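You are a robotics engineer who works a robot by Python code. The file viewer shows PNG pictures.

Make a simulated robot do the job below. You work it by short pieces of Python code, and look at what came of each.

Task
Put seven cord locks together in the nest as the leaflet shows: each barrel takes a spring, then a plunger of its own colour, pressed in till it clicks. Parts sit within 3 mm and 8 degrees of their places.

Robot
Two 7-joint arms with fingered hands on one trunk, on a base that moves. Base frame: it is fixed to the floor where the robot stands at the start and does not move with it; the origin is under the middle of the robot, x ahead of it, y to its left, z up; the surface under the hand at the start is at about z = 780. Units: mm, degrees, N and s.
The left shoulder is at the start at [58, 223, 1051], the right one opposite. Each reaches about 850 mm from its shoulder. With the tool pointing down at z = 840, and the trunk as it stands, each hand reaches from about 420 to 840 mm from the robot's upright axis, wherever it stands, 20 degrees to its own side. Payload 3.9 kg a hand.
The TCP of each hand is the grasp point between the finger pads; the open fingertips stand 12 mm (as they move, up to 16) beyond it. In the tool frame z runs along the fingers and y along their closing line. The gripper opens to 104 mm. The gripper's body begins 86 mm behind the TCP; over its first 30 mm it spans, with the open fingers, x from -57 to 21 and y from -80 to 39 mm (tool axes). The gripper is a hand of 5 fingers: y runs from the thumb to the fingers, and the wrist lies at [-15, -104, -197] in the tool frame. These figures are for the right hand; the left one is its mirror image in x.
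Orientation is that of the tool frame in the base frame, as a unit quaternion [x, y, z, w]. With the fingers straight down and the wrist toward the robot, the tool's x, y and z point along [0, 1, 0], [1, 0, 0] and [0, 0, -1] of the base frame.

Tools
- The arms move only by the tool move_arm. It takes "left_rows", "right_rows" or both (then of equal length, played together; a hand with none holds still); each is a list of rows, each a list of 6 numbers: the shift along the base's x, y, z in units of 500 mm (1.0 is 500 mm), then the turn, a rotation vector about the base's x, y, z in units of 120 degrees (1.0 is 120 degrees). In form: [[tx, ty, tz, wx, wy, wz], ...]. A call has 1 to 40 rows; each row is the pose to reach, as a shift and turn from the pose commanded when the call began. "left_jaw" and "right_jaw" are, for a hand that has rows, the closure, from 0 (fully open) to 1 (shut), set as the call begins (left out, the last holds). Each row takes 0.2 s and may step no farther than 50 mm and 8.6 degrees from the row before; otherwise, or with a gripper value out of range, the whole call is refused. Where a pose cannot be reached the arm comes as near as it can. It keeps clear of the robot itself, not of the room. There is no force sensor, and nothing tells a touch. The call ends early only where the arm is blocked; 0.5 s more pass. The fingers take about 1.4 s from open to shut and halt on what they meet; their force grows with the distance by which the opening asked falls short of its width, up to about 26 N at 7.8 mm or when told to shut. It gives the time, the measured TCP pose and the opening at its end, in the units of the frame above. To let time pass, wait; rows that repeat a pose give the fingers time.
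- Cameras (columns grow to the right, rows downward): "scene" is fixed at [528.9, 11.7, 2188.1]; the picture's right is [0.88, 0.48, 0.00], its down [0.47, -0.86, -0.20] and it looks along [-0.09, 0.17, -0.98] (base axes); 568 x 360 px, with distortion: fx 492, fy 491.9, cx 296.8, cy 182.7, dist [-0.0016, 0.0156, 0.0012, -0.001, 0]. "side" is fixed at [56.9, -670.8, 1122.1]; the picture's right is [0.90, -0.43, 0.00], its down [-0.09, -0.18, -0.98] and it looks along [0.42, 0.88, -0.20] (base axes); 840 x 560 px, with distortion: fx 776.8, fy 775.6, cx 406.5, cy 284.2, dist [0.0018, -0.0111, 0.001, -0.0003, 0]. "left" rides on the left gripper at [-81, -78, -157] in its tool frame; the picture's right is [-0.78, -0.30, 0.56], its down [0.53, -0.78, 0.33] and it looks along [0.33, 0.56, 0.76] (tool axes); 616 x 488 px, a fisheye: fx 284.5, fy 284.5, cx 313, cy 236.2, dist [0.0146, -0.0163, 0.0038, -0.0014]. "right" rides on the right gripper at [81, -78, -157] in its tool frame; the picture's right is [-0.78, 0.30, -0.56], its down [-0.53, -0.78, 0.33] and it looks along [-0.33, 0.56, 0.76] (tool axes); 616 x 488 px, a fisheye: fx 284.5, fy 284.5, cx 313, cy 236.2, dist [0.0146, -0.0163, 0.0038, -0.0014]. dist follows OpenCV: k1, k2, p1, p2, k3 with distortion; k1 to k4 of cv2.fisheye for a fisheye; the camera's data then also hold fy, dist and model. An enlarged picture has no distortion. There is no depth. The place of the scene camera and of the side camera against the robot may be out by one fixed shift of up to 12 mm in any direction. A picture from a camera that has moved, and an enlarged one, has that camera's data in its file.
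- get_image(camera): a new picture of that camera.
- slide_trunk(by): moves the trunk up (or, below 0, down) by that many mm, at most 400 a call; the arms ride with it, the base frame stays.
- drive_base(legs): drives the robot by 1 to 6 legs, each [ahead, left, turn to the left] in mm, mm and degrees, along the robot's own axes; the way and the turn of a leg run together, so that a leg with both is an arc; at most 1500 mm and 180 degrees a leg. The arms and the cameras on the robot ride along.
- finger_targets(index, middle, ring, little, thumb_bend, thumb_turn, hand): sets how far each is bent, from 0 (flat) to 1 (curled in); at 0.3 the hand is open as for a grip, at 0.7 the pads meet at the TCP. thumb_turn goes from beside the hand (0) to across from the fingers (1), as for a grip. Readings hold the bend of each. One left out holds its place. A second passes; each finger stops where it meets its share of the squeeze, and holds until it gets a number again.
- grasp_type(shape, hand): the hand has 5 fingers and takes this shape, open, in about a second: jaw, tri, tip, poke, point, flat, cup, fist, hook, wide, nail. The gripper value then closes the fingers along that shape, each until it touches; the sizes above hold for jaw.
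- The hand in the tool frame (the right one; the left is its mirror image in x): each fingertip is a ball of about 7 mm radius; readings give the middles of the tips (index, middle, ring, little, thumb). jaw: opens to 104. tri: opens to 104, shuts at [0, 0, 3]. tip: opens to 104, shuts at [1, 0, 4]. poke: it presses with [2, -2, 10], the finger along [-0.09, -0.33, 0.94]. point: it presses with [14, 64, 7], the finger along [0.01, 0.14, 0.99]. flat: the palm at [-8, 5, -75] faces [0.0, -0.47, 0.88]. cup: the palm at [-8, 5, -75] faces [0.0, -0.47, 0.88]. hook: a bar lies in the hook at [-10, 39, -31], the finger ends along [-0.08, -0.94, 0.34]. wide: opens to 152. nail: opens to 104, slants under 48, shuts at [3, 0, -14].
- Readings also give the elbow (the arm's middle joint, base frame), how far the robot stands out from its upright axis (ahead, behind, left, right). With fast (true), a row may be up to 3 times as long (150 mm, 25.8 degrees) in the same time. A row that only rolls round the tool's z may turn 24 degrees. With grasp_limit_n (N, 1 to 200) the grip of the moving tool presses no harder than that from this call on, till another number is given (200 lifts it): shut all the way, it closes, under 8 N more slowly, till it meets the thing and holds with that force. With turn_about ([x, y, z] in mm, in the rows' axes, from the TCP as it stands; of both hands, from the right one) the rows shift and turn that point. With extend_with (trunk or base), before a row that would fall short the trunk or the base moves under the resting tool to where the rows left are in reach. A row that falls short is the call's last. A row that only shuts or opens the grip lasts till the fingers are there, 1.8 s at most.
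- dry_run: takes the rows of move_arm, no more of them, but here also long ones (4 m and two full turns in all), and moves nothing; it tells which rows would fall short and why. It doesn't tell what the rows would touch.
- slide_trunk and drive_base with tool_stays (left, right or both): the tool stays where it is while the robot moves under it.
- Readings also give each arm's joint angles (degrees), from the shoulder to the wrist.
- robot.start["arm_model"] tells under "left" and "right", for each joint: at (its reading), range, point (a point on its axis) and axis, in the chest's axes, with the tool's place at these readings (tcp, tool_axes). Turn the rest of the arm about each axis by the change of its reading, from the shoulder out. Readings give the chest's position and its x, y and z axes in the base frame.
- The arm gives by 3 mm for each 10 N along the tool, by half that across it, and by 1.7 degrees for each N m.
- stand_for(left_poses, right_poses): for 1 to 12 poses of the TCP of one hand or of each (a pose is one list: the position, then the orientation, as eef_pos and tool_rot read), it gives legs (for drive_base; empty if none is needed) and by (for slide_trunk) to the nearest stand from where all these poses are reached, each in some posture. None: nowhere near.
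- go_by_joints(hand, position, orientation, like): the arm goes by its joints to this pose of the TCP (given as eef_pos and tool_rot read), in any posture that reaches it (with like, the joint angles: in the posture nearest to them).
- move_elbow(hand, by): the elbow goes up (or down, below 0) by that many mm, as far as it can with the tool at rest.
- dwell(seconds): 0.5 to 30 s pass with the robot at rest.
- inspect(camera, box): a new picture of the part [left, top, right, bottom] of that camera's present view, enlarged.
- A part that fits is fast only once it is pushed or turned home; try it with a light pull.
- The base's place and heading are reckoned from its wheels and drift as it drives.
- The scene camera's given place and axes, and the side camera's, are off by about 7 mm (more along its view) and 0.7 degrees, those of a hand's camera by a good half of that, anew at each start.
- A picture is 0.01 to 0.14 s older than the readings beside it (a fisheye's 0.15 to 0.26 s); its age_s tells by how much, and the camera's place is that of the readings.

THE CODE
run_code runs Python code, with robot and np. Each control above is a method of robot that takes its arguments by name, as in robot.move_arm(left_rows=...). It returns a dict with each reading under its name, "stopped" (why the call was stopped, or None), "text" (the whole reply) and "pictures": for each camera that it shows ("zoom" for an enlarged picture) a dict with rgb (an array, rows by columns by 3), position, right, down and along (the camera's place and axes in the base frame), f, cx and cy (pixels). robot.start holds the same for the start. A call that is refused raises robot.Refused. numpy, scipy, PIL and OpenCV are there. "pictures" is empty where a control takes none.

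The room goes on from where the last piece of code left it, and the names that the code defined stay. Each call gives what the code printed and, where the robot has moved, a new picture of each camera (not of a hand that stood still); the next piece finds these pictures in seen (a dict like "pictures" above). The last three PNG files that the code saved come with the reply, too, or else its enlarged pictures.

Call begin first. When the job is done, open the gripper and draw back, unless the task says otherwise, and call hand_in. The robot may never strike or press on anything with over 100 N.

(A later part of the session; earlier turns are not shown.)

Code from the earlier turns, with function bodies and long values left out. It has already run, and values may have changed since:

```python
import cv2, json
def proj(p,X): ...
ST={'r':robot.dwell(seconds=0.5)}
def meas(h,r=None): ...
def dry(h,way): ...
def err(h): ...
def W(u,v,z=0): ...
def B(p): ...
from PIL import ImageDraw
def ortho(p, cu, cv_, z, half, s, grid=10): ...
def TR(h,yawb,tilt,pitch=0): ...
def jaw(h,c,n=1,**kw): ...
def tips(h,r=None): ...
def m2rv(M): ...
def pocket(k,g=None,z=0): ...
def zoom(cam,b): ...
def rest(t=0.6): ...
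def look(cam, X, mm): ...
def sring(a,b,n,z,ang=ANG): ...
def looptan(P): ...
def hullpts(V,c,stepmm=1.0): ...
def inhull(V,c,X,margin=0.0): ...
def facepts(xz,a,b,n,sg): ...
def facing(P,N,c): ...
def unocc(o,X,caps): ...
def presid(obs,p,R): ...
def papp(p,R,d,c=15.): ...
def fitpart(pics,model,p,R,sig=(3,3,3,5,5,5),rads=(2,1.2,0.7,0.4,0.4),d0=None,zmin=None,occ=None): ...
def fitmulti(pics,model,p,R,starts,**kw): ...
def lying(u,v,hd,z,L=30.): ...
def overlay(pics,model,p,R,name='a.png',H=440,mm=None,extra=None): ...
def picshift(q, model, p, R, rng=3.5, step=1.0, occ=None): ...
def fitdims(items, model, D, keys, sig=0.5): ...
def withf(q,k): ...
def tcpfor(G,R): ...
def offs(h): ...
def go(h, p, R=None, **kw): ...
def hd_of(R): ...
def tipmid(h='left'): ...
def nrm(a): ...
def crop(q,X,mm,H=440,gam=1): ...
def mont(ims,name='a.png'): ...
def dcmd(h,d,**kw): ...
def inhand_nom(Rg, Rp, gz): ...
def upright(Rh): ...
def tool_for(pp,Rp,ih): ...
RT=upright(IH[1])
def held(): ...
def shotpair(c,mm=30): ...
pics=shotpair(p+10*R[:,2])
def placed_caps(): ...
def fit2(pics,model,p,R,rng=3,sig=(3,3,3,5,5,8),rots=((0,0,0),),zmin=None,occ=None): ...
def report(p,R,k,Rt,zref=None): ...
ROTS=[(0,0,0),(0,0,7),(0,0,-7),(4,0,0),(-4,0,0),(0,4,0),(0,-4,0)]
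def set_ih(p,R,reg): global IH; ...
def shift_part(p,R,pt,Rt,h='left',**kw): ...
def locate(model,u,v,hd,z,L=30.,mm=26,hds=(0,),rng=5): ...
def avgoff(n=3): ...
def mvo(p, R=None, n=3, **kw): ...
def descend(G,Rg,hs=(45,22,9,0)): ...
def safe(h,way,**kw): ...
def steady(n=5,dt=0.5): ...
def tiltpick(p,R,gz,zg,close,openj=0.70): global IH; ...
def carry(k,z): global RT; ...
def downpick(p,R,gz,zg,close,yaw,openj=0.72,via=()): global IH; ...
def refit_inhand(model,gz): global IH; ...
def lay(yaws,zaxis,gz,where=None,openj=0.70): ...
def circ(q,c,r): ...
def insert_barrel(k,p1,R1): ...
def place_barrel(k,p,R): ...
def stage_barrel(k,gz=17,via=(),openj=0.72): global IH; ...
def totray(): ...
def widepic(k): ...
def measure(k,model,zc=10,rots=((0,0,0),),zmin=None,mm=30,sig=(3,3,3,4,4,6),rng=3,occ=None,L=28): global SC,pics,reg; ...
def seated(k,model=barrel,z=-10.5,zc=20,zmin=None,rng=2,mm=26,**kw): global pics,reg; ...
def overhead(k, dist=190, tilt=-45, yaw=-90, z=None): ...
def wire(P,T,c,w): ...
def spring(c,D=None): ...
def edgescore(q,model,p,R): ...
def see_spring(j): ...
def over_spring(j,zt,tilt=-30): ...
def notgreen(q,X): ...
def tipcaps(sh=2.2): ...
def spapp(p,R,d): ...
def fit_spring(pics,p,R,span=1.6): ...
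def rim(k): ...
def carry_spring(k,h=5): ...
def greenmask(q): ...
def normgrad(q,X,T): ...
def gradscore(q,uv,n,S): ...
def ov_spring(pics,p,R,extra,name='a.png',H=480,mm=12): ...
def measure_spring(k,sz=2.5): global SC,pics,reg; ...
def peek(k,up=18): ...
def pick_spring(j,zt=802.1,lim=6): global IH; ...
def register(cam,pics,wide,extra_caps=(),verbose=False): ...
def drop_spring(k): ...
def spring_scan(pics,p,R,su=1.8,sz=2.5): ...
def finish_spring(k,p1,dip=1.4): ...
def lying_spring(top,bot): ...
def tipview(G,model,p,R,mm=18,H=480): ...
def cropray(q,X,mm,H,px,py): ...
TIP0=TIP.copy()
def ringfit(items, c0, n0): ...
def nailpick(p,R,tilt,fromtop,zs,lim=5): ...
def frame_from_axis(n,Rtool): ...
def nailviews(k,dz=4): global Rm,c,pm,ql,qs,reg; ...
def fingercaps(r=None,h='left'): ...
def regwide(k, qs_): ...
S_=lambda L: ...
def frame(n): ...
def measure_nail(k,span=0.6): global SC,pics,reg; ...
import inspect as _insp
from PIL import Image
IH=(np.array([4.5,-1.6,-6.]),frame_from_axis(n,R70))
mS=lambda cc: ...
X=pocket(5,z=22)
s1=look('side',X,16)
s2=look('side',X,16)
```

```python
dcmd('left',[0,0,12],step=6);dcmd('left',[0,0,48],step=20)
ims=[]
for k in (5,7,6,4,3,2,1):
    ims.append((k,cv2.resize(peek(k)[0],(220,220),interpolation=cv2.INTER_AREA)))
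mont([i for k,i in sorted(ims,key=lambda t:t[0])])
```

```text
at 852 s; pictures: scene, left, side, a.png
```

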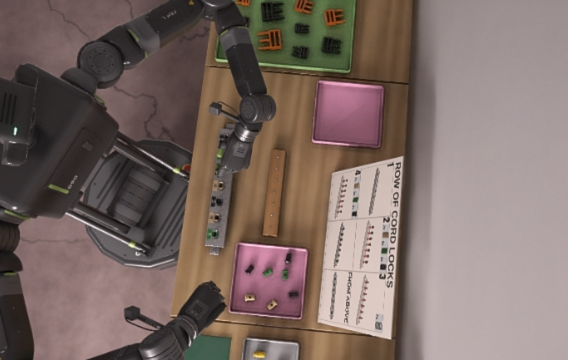

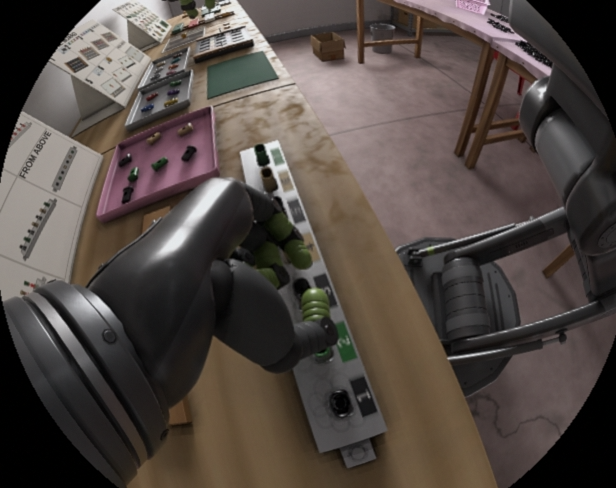

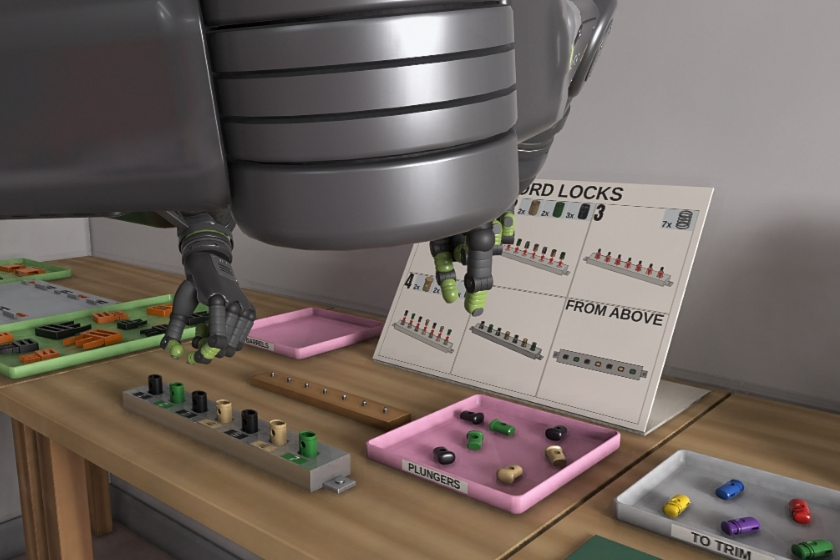

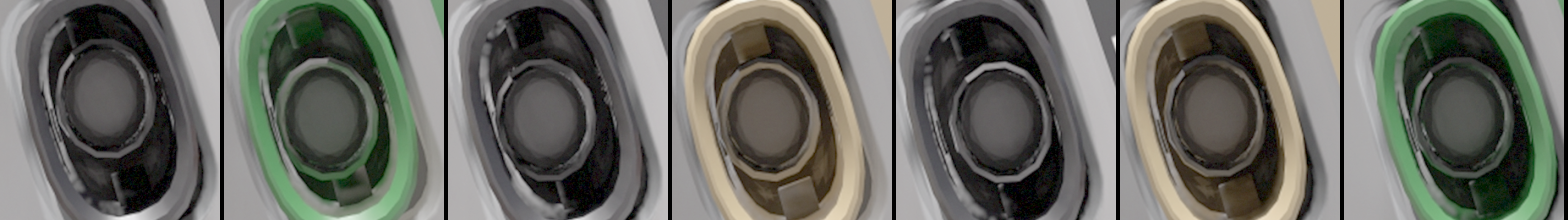

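```python
PL0={'A':(484,-136,-90,'k'),'B':(479,-183,90,'g'),'C':(503,-236,180,'k'),'D':(451,-266,40,'t'),'E':(430,-180,30,'g'),'F':(380,-177,-125,'k'),'G':(390,-250,180,'t')}
rows=[]
for cam in ('side','right'):
    ims=[]
    for n,(u,v,hd,c_) in PL0.items():
        X=W(u,v,789);q=look(cam,X,28);ims.append(crop(q,X,26,220,gam=0.6))
    rows.append(np.hstack(ims))
Image.fromarray(np.vstack(rows)).save('a.png')
print(B(meas('right')[0]),ST['r']['right_joint angles'])
```

```text
[ 300.19 -259.16  979.4 ] [98.1, 45.0, -83.3, 91.6, 114.9, -69.3, -38.8]
at 852 s; pictures: a.png
```

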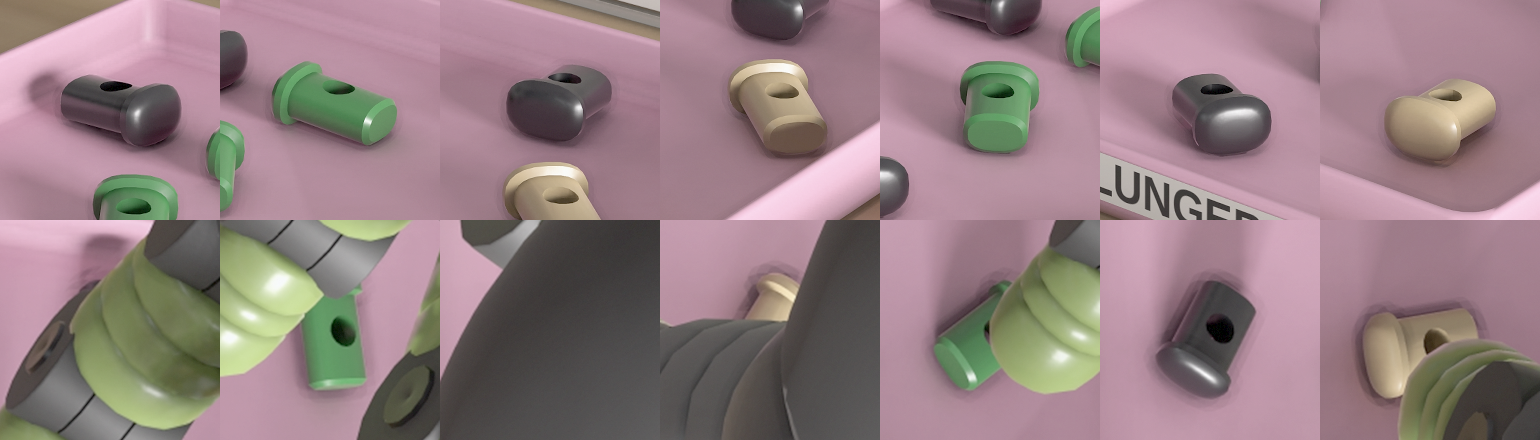

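```python
safe('right',[(W(230,-400,1030),None)],step=40);rest(0.5)
print(ST['r']['right_elbow'],ST['r']['right_joint angles'])
dcmd('left',[0,0,25])
r=robot.grasp_type(shape='tip',hand='left');ST['r']=r;TIP=TIP0
import re
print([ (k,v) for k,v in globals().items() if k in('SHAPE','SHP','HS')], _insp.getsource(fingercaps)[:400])
jaw('left',0.70,grasp_limit_n=200)
print(B(meas('left')[0]),tips('left'))
```

```text
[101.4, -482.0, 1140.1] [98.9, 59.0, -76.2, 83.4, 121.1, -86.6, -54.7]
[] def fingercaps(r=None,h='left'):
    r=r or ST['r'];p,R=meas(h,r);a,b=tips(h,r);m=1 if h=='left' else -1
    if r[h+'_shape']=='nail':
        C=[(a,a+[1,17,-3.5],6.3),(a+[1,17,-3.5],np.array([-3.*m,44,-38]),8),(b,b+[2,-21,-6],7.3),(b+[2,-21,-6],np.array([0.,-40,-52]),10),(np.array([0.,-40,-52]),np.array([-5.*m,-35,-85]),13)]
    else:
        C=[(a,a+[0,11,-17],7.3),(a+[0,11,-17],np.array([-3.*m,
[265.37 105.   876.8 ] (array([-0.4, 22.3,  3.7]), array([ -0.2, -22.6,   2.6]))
at 858 s; pictures: scene, right, left, side
```

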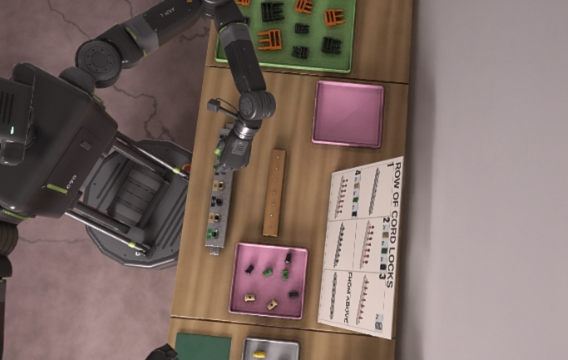

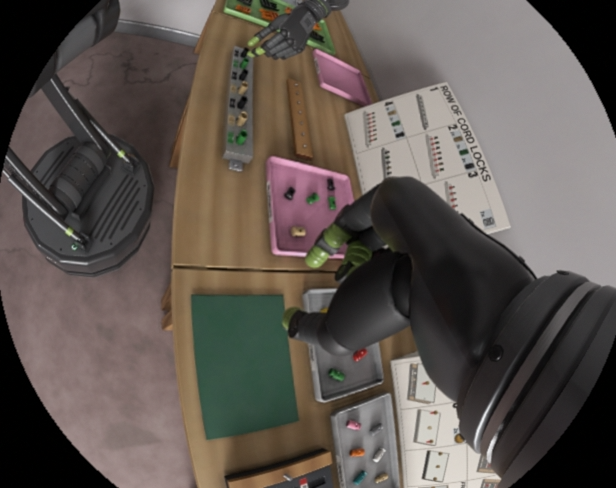

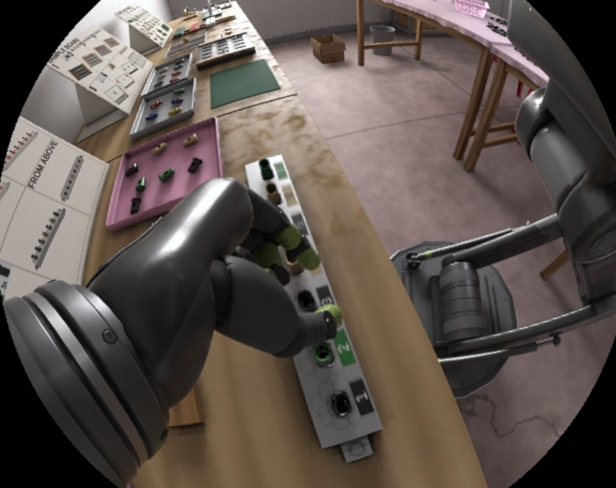

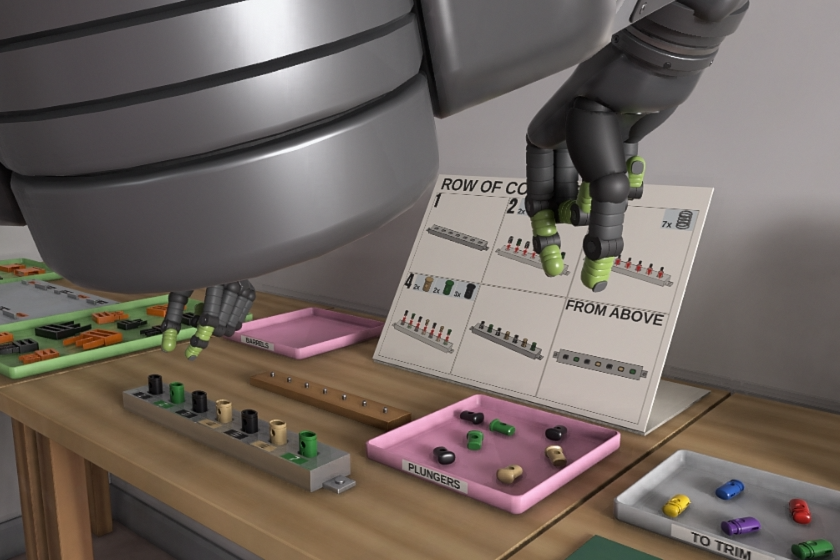

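```python
safe('left',[(W(350,20,890),TR('left',-80,-15)),(W(500,-215,870),TR('left',-60,0))],step=40);rest(0.8)
print(ST['r']['left_joint angles'],ST['r']['left_elbow'])
Q1={};ims=[]
for n,(u,v,hd,c_) in PL0.items():
    X=W(u,v,789);q=look('left',X,30);q['caps']=fingercaps();Q1[n]=q;ims.append(np.array(ortho(q,u,v,789,26,7,10)))
ims.append(ims[0]*0)
Image.fromarray(np.vstack([np.hstack(ims[:4]),np.hstack(ims[4:])])).save('a.png')
```

```text
[87.0, 10.5, -83.5, 56.0, 74.3, -53.1, 10.4] [239.5, 274.5, 1073.3]
at 862 s; pictures: scene, left, side, a.png
```

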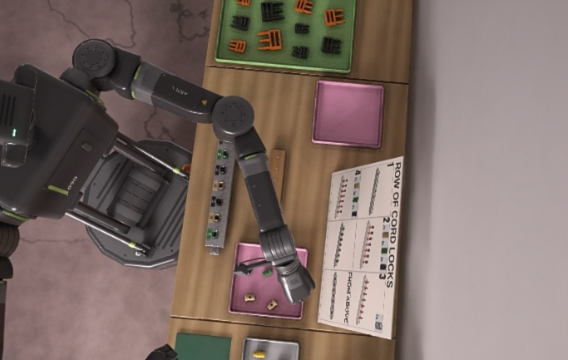

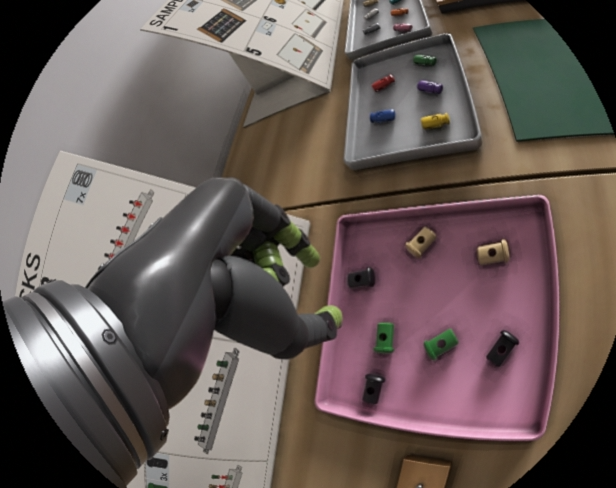

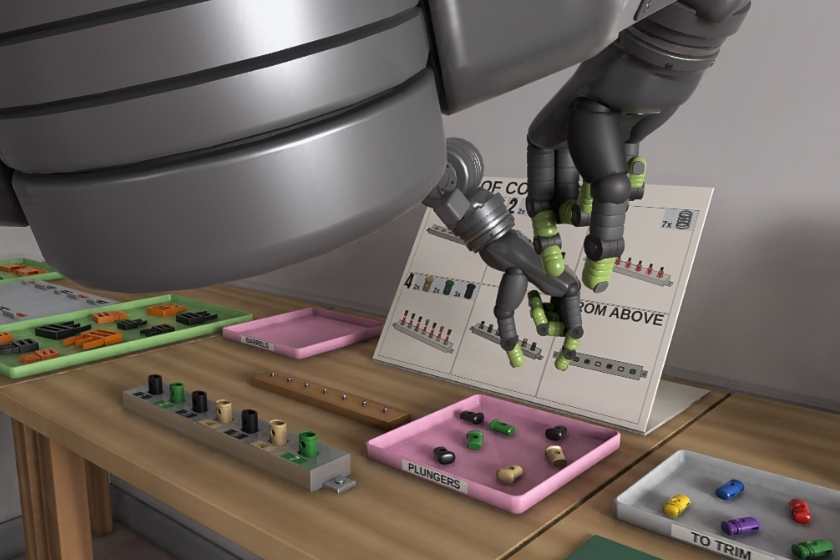

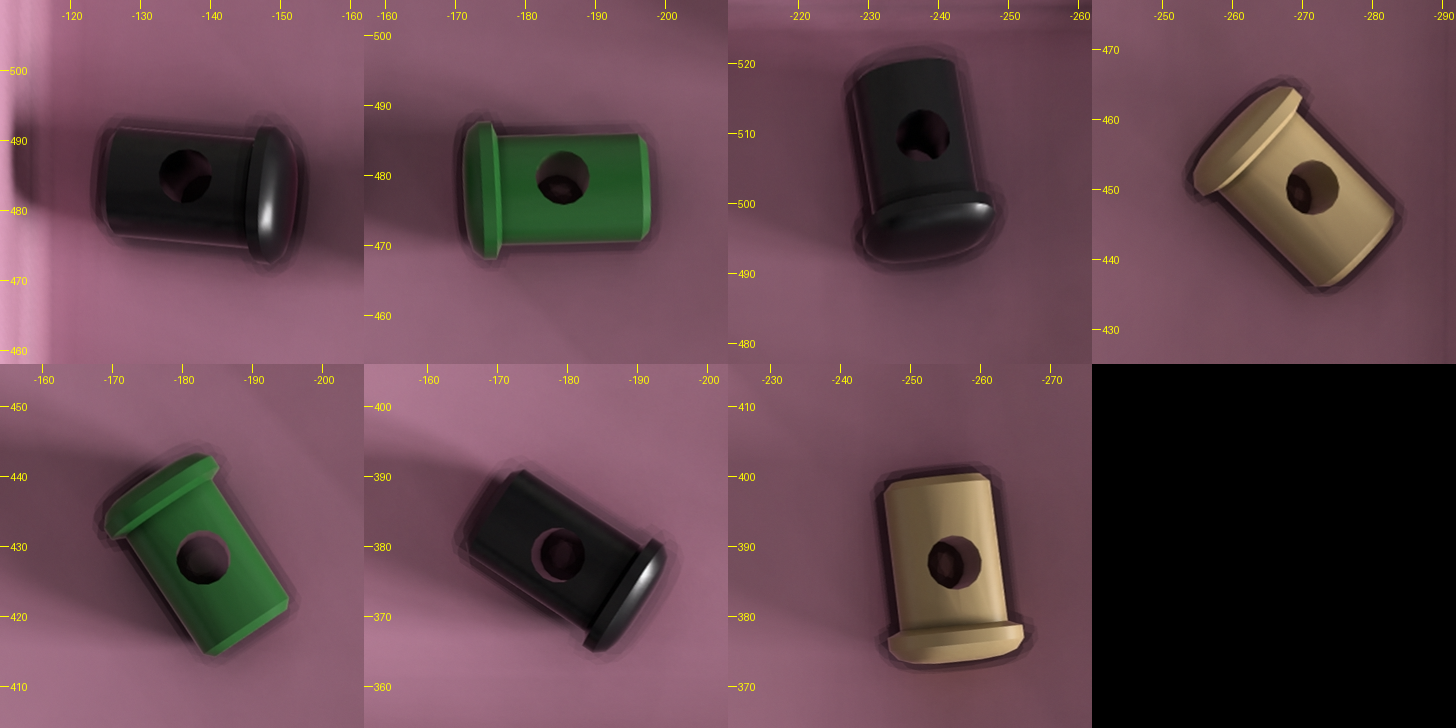

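```python
PD=dict(a=7.45,b=4.85,n=2.5,ch=0.9,Ls=21.3,A=9.6,Bh=7.0,h1=2.0,L=26.7,s1=0.86,z1=0.6,hz=12.5,hr=3.7)
def stemV(D): return np.vstack([sring(D['a']-D['ch'],D['b']-D['ch'],D['n'],0),sring(D['a'],D['b'],D['n'],D['ch']),sring(D['a'],D['b'],D['n'],D['Ls'])])
def headV(D):
    z0=D['Ls']+D['h1'];H=D['L']-z0
    return np.vstack([sring(D['A'],D['Bh'],D['n'],D['Ls']),sring(D['A'],D['Bh'],D['n'],z0),sring(D['A']*D['s1'],D['Bh']*D['s1'],D['n'],z0+H*D['z1']),sring(D['A']*.55,D['Bh']*.55,D['n'],z0+H*0.92),sring(D['A']*.1,D['Bh']*.1,D['n'],D['L'])])
def plunger(c,D=None):
    D=D or PD;S=stemV(D);Hh=headV(D);below=c[2]<D['Ls']
    X,T=hullpts(S,c);k=~inhull(Hh,c,X,0.3)
    if below: k|=(X[:,2]<D['Ls']-0.8)
    k&=X[:,2]<D['Ls']-0.4;Xs=[X[k]];Ts=[T[k]]
    X,T=hullpts(Hh,c);k=~inhull(S,c,X,0.2)
    if not below: k[:]=True
    Xs.append(X[k]);Ts.append(T[k]);sg=np.sign(c[1])
    an=np.linspace(0,2*np.pi,20,endpoint=False)
    P,N=facepts(np.c_[D['hr']*np.cos(an),D['hz']+D['hr']*np.sin(an)],D['a'],D['b'],D['n'],sg);k=(facing(P,N,c)>0.3)
    if not below: k&=~inhull(Hh,c,P,0.4)
    Xs.append(P[k]);Ts.append(looptan(P)[k])
    return np.vstack(Xs),np.vstack(Ts)
def lyingp(u,v,hd,zs):
    # plunger on a surface at zs, centre of its length at (u,v)
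    t=np.arctan2(PD['Bh']-PD['b'],PD['Ls']-PD['ch']);h=W(np.cos(np.radians(hd)),np.sin(np.radians(hd)));ax=h*np.cos(t)+np.array([0,0,np.sin(t)]);y=np.array([0,0,np.cos(t)])-h*np.sin(t)
    p=W(u,v,0)-h*PD['L']/2;p[2]=zs+PD['b']*np.cos(t)-PD['ch']*np.sin(t);return p,np.c_[np.cross(y,ax),y,ax]
def fitlying(q,u,v,hd,zs,hds=(0,),rng=3,D=None):
    best=None
    for dh in hds:
        p1,R1=lyingp(u,v,hd+dh,zs);sh=picshift(q,plunger,p1,R1,rng);c=p1+R1[:,2]*13;t=c+sh-q['position'];sh=q['position']+t*(c[2]-q['position'][2])/t[2]-c
        o=fitpart([q],plunger,p1+sh,R1,sig=(3,3,0.05,0.5,0.5,8),rads=(1.2,.8,.6,.4,.4))
        if best is None or o[2]>best[2]: best=o
    return best[:3]
G0={'A':(483.5,-138.7,-94),'B':(478.3,-184.5,90),'C':(506,-236.5,-170),'D':(450.5,-269.5,45),'E':(429,-182,33),'F':(378,-179,-123),'G':(387,-255.3,-175)}
PF={}
for n,(u,v,hd) in G0.items():
    p,R,sc=fitlying(Q1[n],u,v,hd,783,hds=(0,-3,3));PF[n]=(p,R);print(n,B(p+13.35*R[:,2]),'%.1f %.2f'%(hd_of(R),sc))
ims=[]
for n in 'BDEG':
    Q1[n]['gam']=0.7;overlay([Q1[n]],plunger,*PF[n],'a.png',H=760);im=np.array(Image.open('a.png'));u,v=proj(Q1[n],PF[n][0]+13*PF[n][1][:,2])[0]*760/Q1[n]['rgb'].shape[0];w_=Q1[n]['rgb'].shape[1]*760/Q1[n]['rgb'].shape[0];u-=max(0,(w_-760)//2)
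    ims.append(im[int(v-210):int(v+210),int(u-195):int(u+195)])
mont(ims)
```

```text
A [ 482.99 -138.92  789.14] -93.2 0.43
B [ 477.81 -184.13  789.13] 92.8 0.62
C [ 505.98 -237.19  789.12] -169.9 0.50
D [ 449.96 -268.89  789.13] 47.4 0.66
E [ 428.71 -182.44  789.13] 33.6 0.65
F [ 377.57 -180.64  789.13] -123.0 0.42
G [ 386.37 -255.24  789.13] -174.3 0.69
at 862 s; pictures: a.png
```

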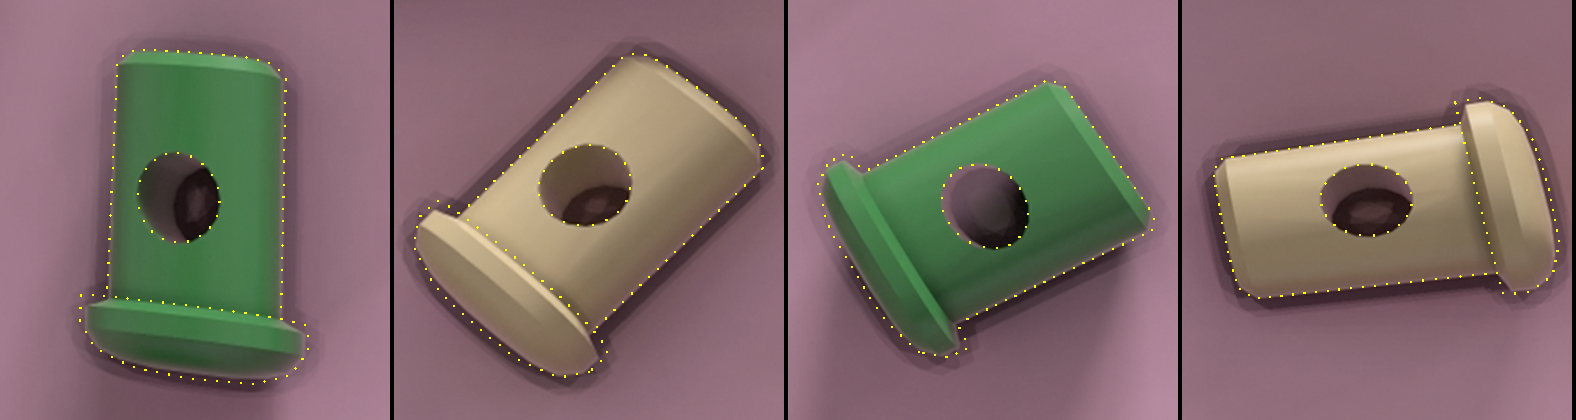

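```python
PD.update(c2=1.2,c3=0.8,A=9.3,Bh=6.8,h1=2.5,L=26.4)
def headV(D):
    z0=D['Ls']+D['h1'];H=D['L']-z0
    return np.vstack([sring(D['A']-D['c2'],D['Bh']-D['c2'],D['n'],D['Ls']),sring(D['A'],D['Bh'],D['n'],D['Ls']+D['c3']),sring(D['A'],D['Bh'],D['n'],z0),sring(D['A']*D['s1'],D['Bh']*D['s1'],D['n'],z0+H*D['z1']),sring(D['A']*.55,D['Bh']*.55,D['n'],z0+H*0.92),sring(D['A']*.1,D['Bh']*.1,D['n'],D['L'])])
QS={};items=[]
for n in 'ABCDEFG':
    p,R=PF[n];q=look('side',p+13*R[:,2],24);QS[n]=q
    sh=picshift(q,plunger,p,R,5);o=fitpart([q],plunger,p+sh,R,sig=(1,1,1,1,1,1),rads=(1,.6,.4));print(n,B(o[0]-p).round(1),round(o[2],2))
    items+=[(q,o[0],o[1]),(Q1[n],p,R)]
for it in range(2):
    items,e=fitdims(items,plunger,PD,['a','b','ch','Ls','A','Bh','h1','L','hz','hr','c2','c3'],sig=0.3)
    print(e,{k:round(v,2) for k,v in PD.items()})
def ovc(q,model,p,R,mm=20,H=390,zc=13,gam=0.7,extra=None):
    X=p+zc*R[:,2];I=Image.fromarray(crop(q,X,mm,H,gam));d=ImageDraw.Draw(I);k=q['f']/np.linalg.norm(X-q['position']);c=proj(q,X)[0]
    P=model(R.T@(q['position']-p))[0]@R.T+p;P=P[unocc(q['position'],P,q.get('caps',[]))]
    for PP,col in ((P,'yellow'),(extra,'cyan')):
        if PP is None or not len(PP): continue
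        for a,b in (proj(q,PP)-c)*H/(2*mm*k)+H/2: d.ellipse([a-.6,b-.6,a+.6,b+.6],fill=col)
    return np.array(I)
Image.fromarray(np.vstack([np.hstack([ovc(items[2*i+j][0],plunger,*items[2*i+j][1:]) for i in (1,3,5,6)]) for j in (0,1)])).save('a.png')
```

```text
A [1.  0.3 1.7] 0.6
B [1.  0.1 1.6] 0.64
C [-0.3  1.2  0.8] 0.48
D [ 0.6 -0.5  0.6] 0.56
E [0.8 0.1 1.3] 0.67
F [1.  0.  1.4] 0.57
G [0.7 0.3 1.2] 0.65
0.04031473639091255 {'a': 7.41, 'b': 4.96, 'n': 2.5, 'ch': 1.27, 'Ls': 21.26, 'A': 9.2, 'Bh': 6.69, 'h1': 2.59, 'L': 26.31, 's1': 0.86, 'z1': 0.6, 'hz': 12.43, 'hr': 3.75, 'c2': 1.57, 'c3': 0.73}
0.04162858810003774 {'a': 7.38, 'b': 4.98, 'n': 2.5, 'ch': 1.29, 'Ls': 21.24, 'A': 9.19, 'Bh': 6.69, 'h1': 2.54, 'L': 26.31, 's1': 0.86, 'z1': 0.6, 'hz': 12.41, 'hr': 3.75, 'c2': 1.71, 'c3': 0.73}
at 862 s; pictures: a.png
```

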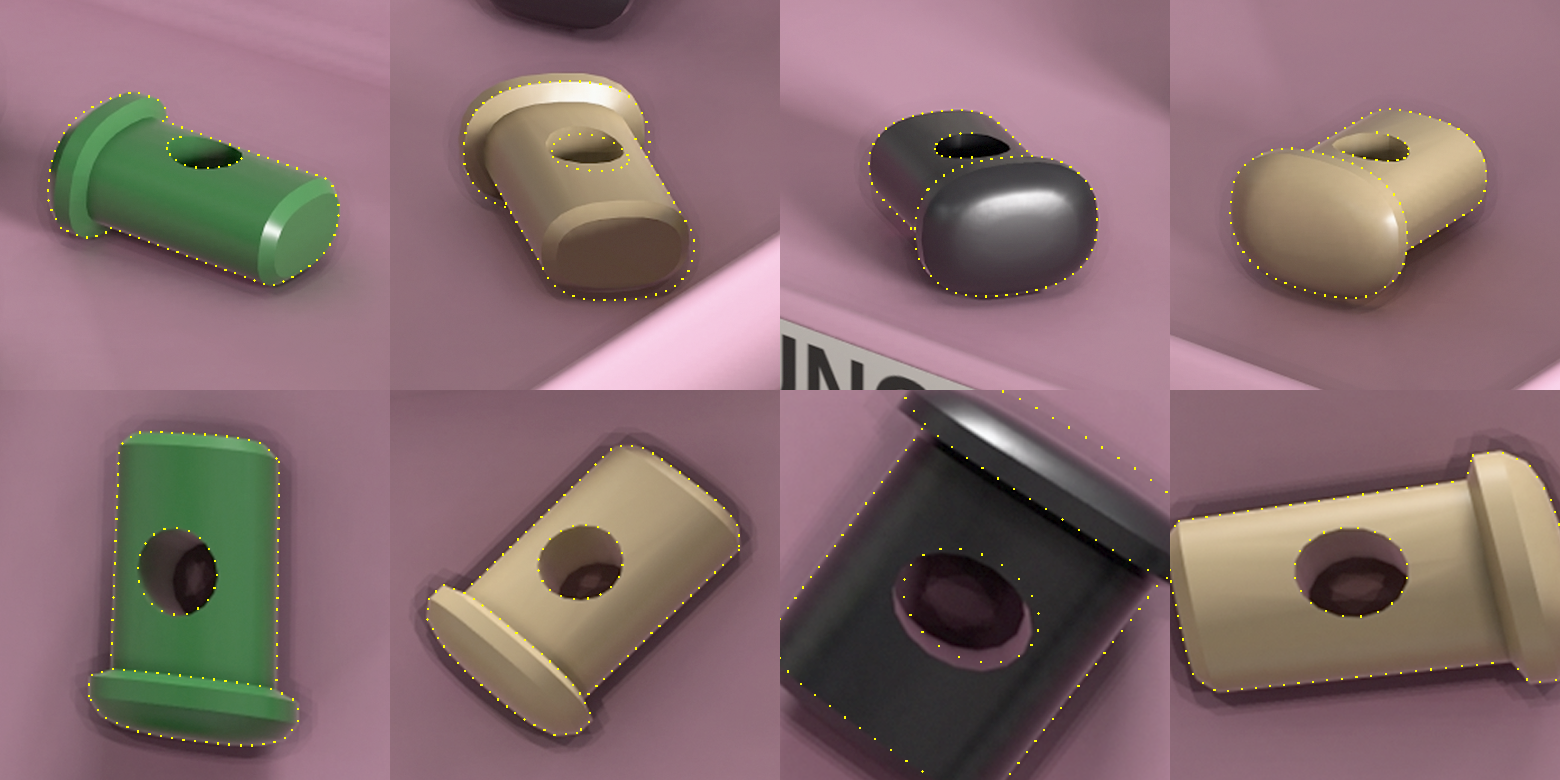

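```python
for n,(u,v,hd) in G0.items():
    p,R=PF[n];c=B(p+13.15*R[:,2]);p,R,sc=fitlying(Q1[n],c[0],c[1],hd_of(R),783,hds=(0,-2,2));PF[n]=(p,R);print(n,B(p+13.15*R[:,2]),'%.1f %.2f'%(hd_of(R),sc))
p,R=PF['G'];G=p+16.5*R[:,2];G[2]=791.2;Rg=TR('left',nrm(hd_of(R)+90),45)
way=[(W(430,-240,880),TR('left',-75,20)),(tcpfor(G+[0,0,70],Rg),Rg)]
print(dry('left',way+[(tcpfor(G,Rg),Rg)]))
safe('left',way,step=35,astep=6);rest(0.8);print(ST['r']['left_joint angles'],B(ST['r']['left_elbow']))
q=look('left',p+13*R[:,2],28);q['caps']=fingercaps()
o=fit2([Q1['G'],q],plunger,p,R,rng=3);print(B(o[0]-p),m2rv(o[1]@R.T),o[2])
mont([ovc(x,plunger,o[0],o[1],mm=24) for x in (Q1['G'],q)])
```

```text
A [ 482.83 -138.74  788.98] -96.7 0.64
B [ 477.83 -184.36  788.97] 93.0 0.76
C [ 506.06 -236.99  788.97] -171.7 0.67
D [ 449.82 -269.1   788.98] 47.2 0.88
E [ 428.56 -182.54  788.98] 33.7 0.77
F [ 378.35 -179.82  788.97] -122.9 0.52
G [ 386.58 -255.23  788.98] -174.2 0.75
every row is in reach
left fingertips at the last pose, as now bent (base frame): [[464.0, -105.0, 792.0], [424.0, -96.0, 835.0], [427.0, -90.0, 852.0], [430.0, -87.0, 864.0], [440.0, -64.0, 792.0]]
[92.0, 3.7, -104.4, 88.6, 28.5, -63.6, 31.2] [ 314.92  119.2  1095.5 ]
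[0.   0.2  0.45] [ 0.6   0.5  -0.23] 0.6311211520201389
at 865 s; pictures: scene, left, side, a.png
```

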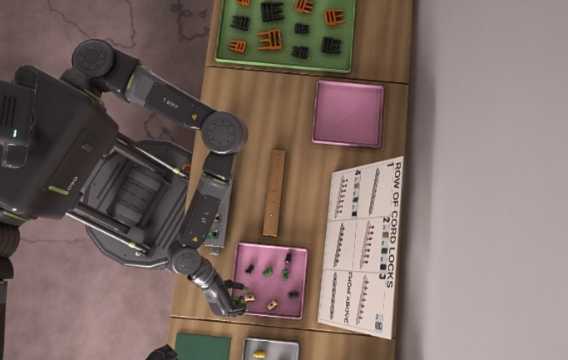

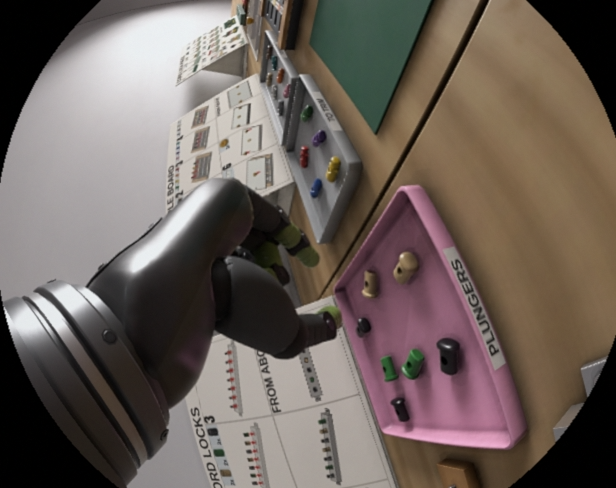

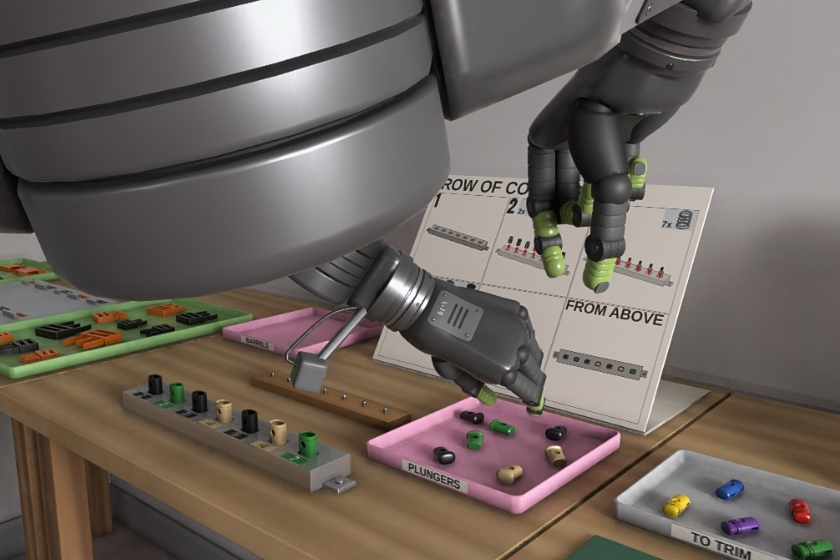

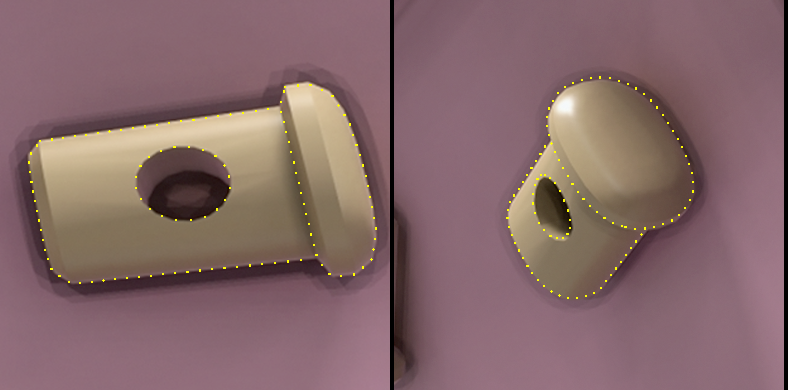

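```python
ZF=783.4
def hz(): return cv2.resize(zoom('left',[280,245,360,325])['rgb'],(300,300),interpolation=cv2.INTER_AREA)
def ppick(p,R,Rg,gz,zg,close=0.92,openj=0.76,pre=True,**kw):
    global IH
    G=p+gz*R[:,2];G[2]=zg;jaw('left',openj,grasp_limit_n=200)
    if pre: safe('left',[(tcpfor(G+[0,0,55],Rg),Rg)],step=40,astep=7)
    descend(G,Rg,hs=(30,18,8,0));ims=[hz()]
    r=jaw('left',close,**kw);r=rest(0.6);ims.append(hz());print('closed',r['left_width'],*tips('left'),B(err('left')[0]))
    Pg=tcpfor(G,Rg);IH=(Rg.T@(p-Pg),Rg.T@R);IH=(IH[0]-np.array([0,(IH[0]+gz*IH[1][:,2])[1]+0.6,0]),IH[1])
    dcmd('left',[0,0,4],step=2);dcmd('left',[0,0,10],step=5);r=rest(1.5);print('lifted',r['left_width'],*tips('left'));ims.append(hz());return ims
p,R=o[0],o[1]
ims=ppick(p,R,TR('left',nrm(hd_of(R)+90),45),16.3,ZF+8.2)
p,R=held();s=look('side',p+13*R[:,2],25);mont(ims+[crop(s,p+13*R[:,2],25,300,0.7)])
```

```text
at grip [ 0.31 -0.71  1.02] offs [[0.2, -1.0, -1.1], [1.5, -1.3, -1.5], [2.2, -0.3, -2.0], [1.0, -0.2, -2.6]] [84.1, 2.0, -108.2, 82.6, 19.9, -59.6, 35.1] elbow z 1046.1
closed 9.3 [-0.6 12.6  3.9] [  0.4 -12.9   2.5] [-1.08  0.64  2.66]
lifted 9.3 [-0.4 12.9  4.4] [  0.4 -12.9   2.5]
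at 877 s; pictures: scene, left, side, a.png
```

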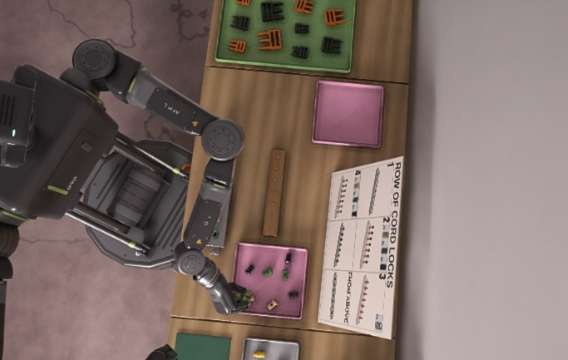

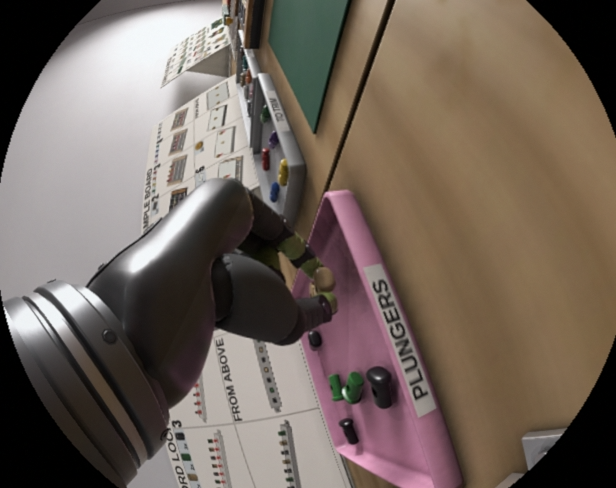

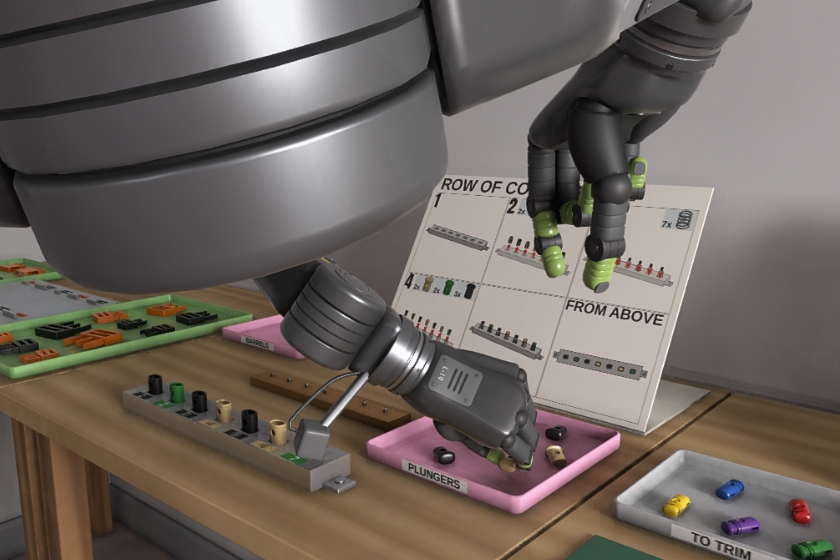

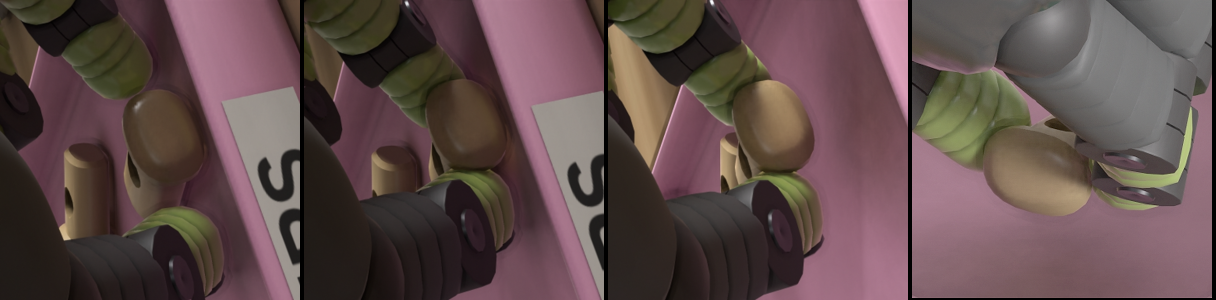

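```python
dcmd('left',[0,0,50],step=20)
carry(6,19.7+14)
p1,R1=measure(6,plunger,zc=11,rots=ROTS,mm=28)
def ovp(k,p1,R1,mm=20,H=440): mont([ovc(q,plunger,p1,R1,mm=mm,H=H,zc=9,gam=0.6,extra=rim(k)) for q in pics])
ovp(6,p1,R1,24,500);print(IH[0]+16.3*IH[1][:,2],IH[1][:,2],ST['r']['left_joint angles'])
```

```text
sc 0.69 reg [ 0.6 -1.2 -0.2] 53 inhand d [-1.1  0.4  1.2] [ 0.5  0.1 -2.9] w 9.3 err [-1.6  1.3  1. ]
  bottom-pocket (u,v,z) [-2.2  -0.73 34.43] rot about u,v,z [ 2.21 -0.26  2.02]
[-2.46  0.44  5.35] [-0.64  0.04 -0.76] [75.1, 42.6, -83.3, 94.4, 123.7, -59.2, -17.4]
at 883 s; pictures: scene, left, side, a.png
```

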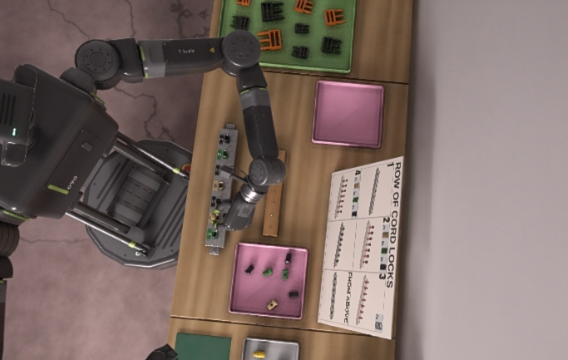

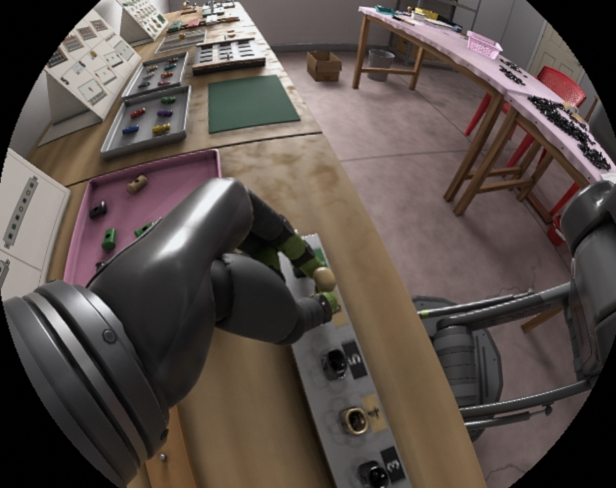

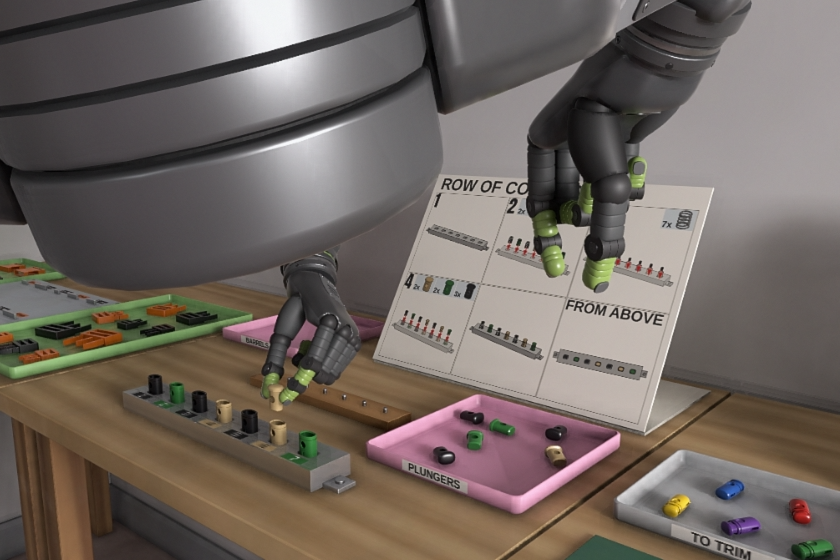

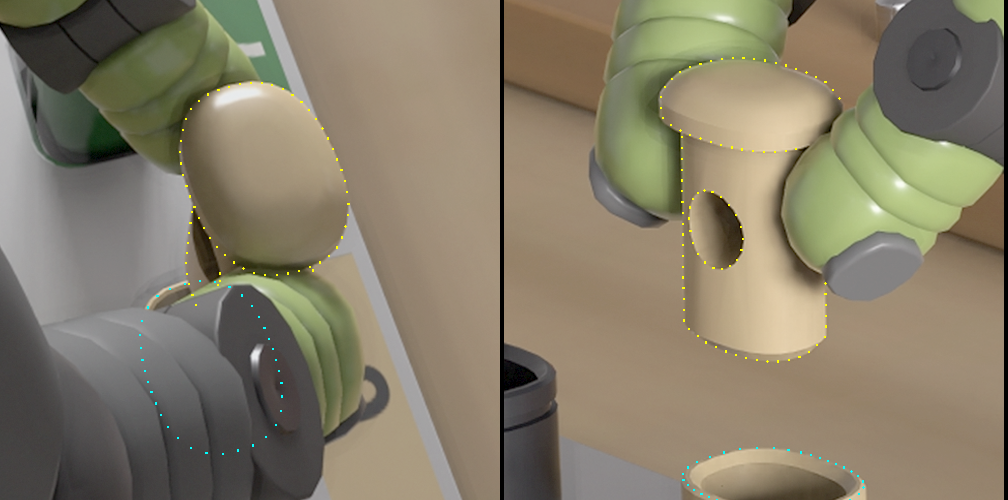

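```python
shift_part(p1,R1,pocket(6,z=19.7+2.5)+W(-0.2,0,0),RT,step=4,astep=1.5)
p1,R1=measure(6,plunger,zc=9,mm=28,rng=2);ovp(6,p1,R1,20,500)
```

```text
sc 0.70 reg [ 0.3 -0.3 -0.1] 62 inhand d [-0.  -0.2 -0.2] [-0.1 -0.  -0.2] w 9.3 err [-1.5  0.2  1.2]
  bottom-pocket (u,v,z) [-0.02 -0.89 22.51] rot about u,v,z [0.23 0.13 0.29]
at 885 s; pictures: scene, left, side, a.png
```

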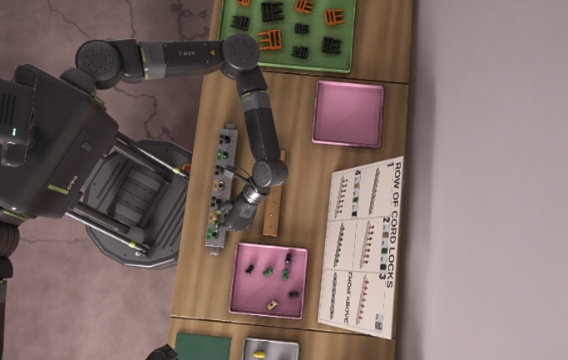

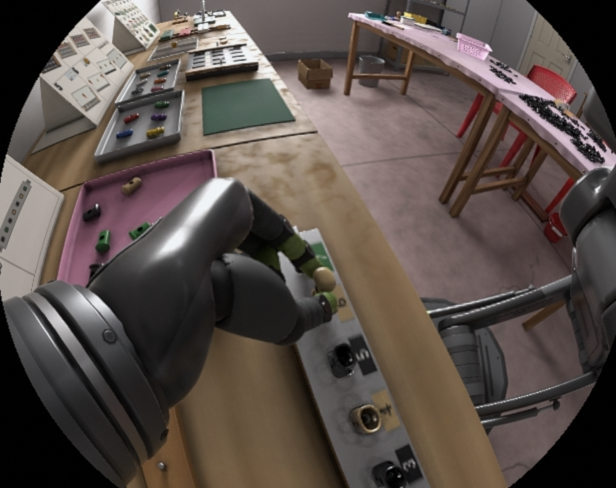

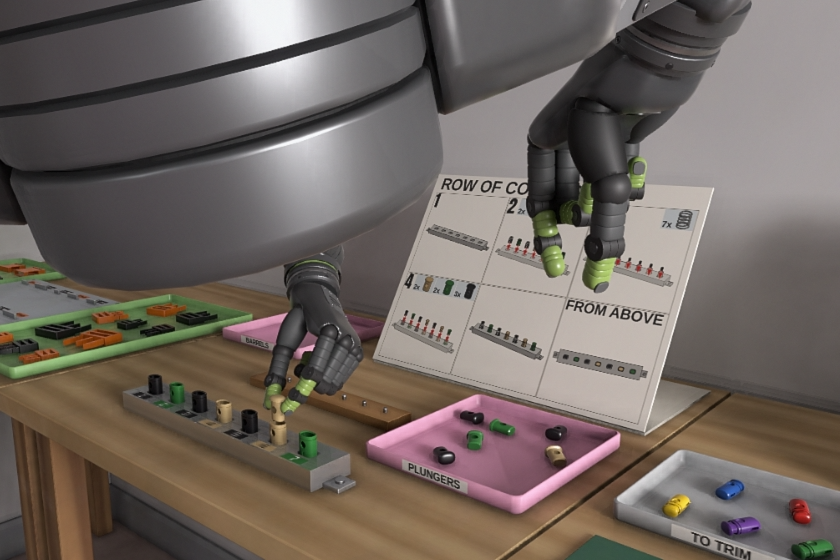

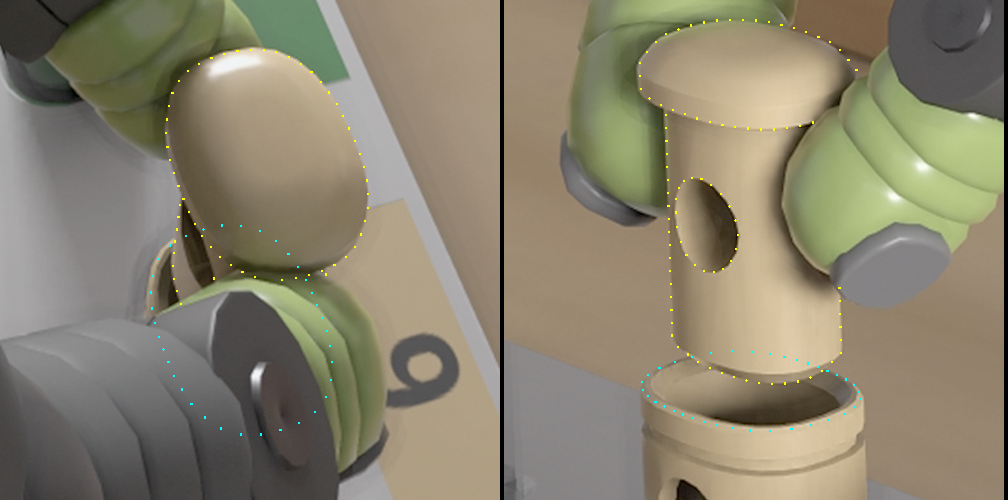

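```python
e=B(p1-pocket(6,z=19.7));dcmd('left',W(-e[0]*0.7,-e[1]*0.6,-1.5));dcmd('left',[0,0,-(e[2]-1.5)-7],step=1.5)
p1,R1=measure(6,plunger,zc=14,mm=28,rng=2,zmin=pocket(6,z=21)[2]);ovp(6,p1,R1,20,500)
```

```text
sc 0.74 reg [ 0.3 -1.1 -0.8] 68 inhand d [-0.1  0.3  0.2] [-0.4 -0.5 -0. ] w 9.3 err [-1.4  0.9  1.1]
  bottom-pocket (u,v,z) [-0.08  0.1  12.58] rot about u,v,z [-0.06  0.66  0.57]
at 888 s; pictures: scene, left, side, a.png
```

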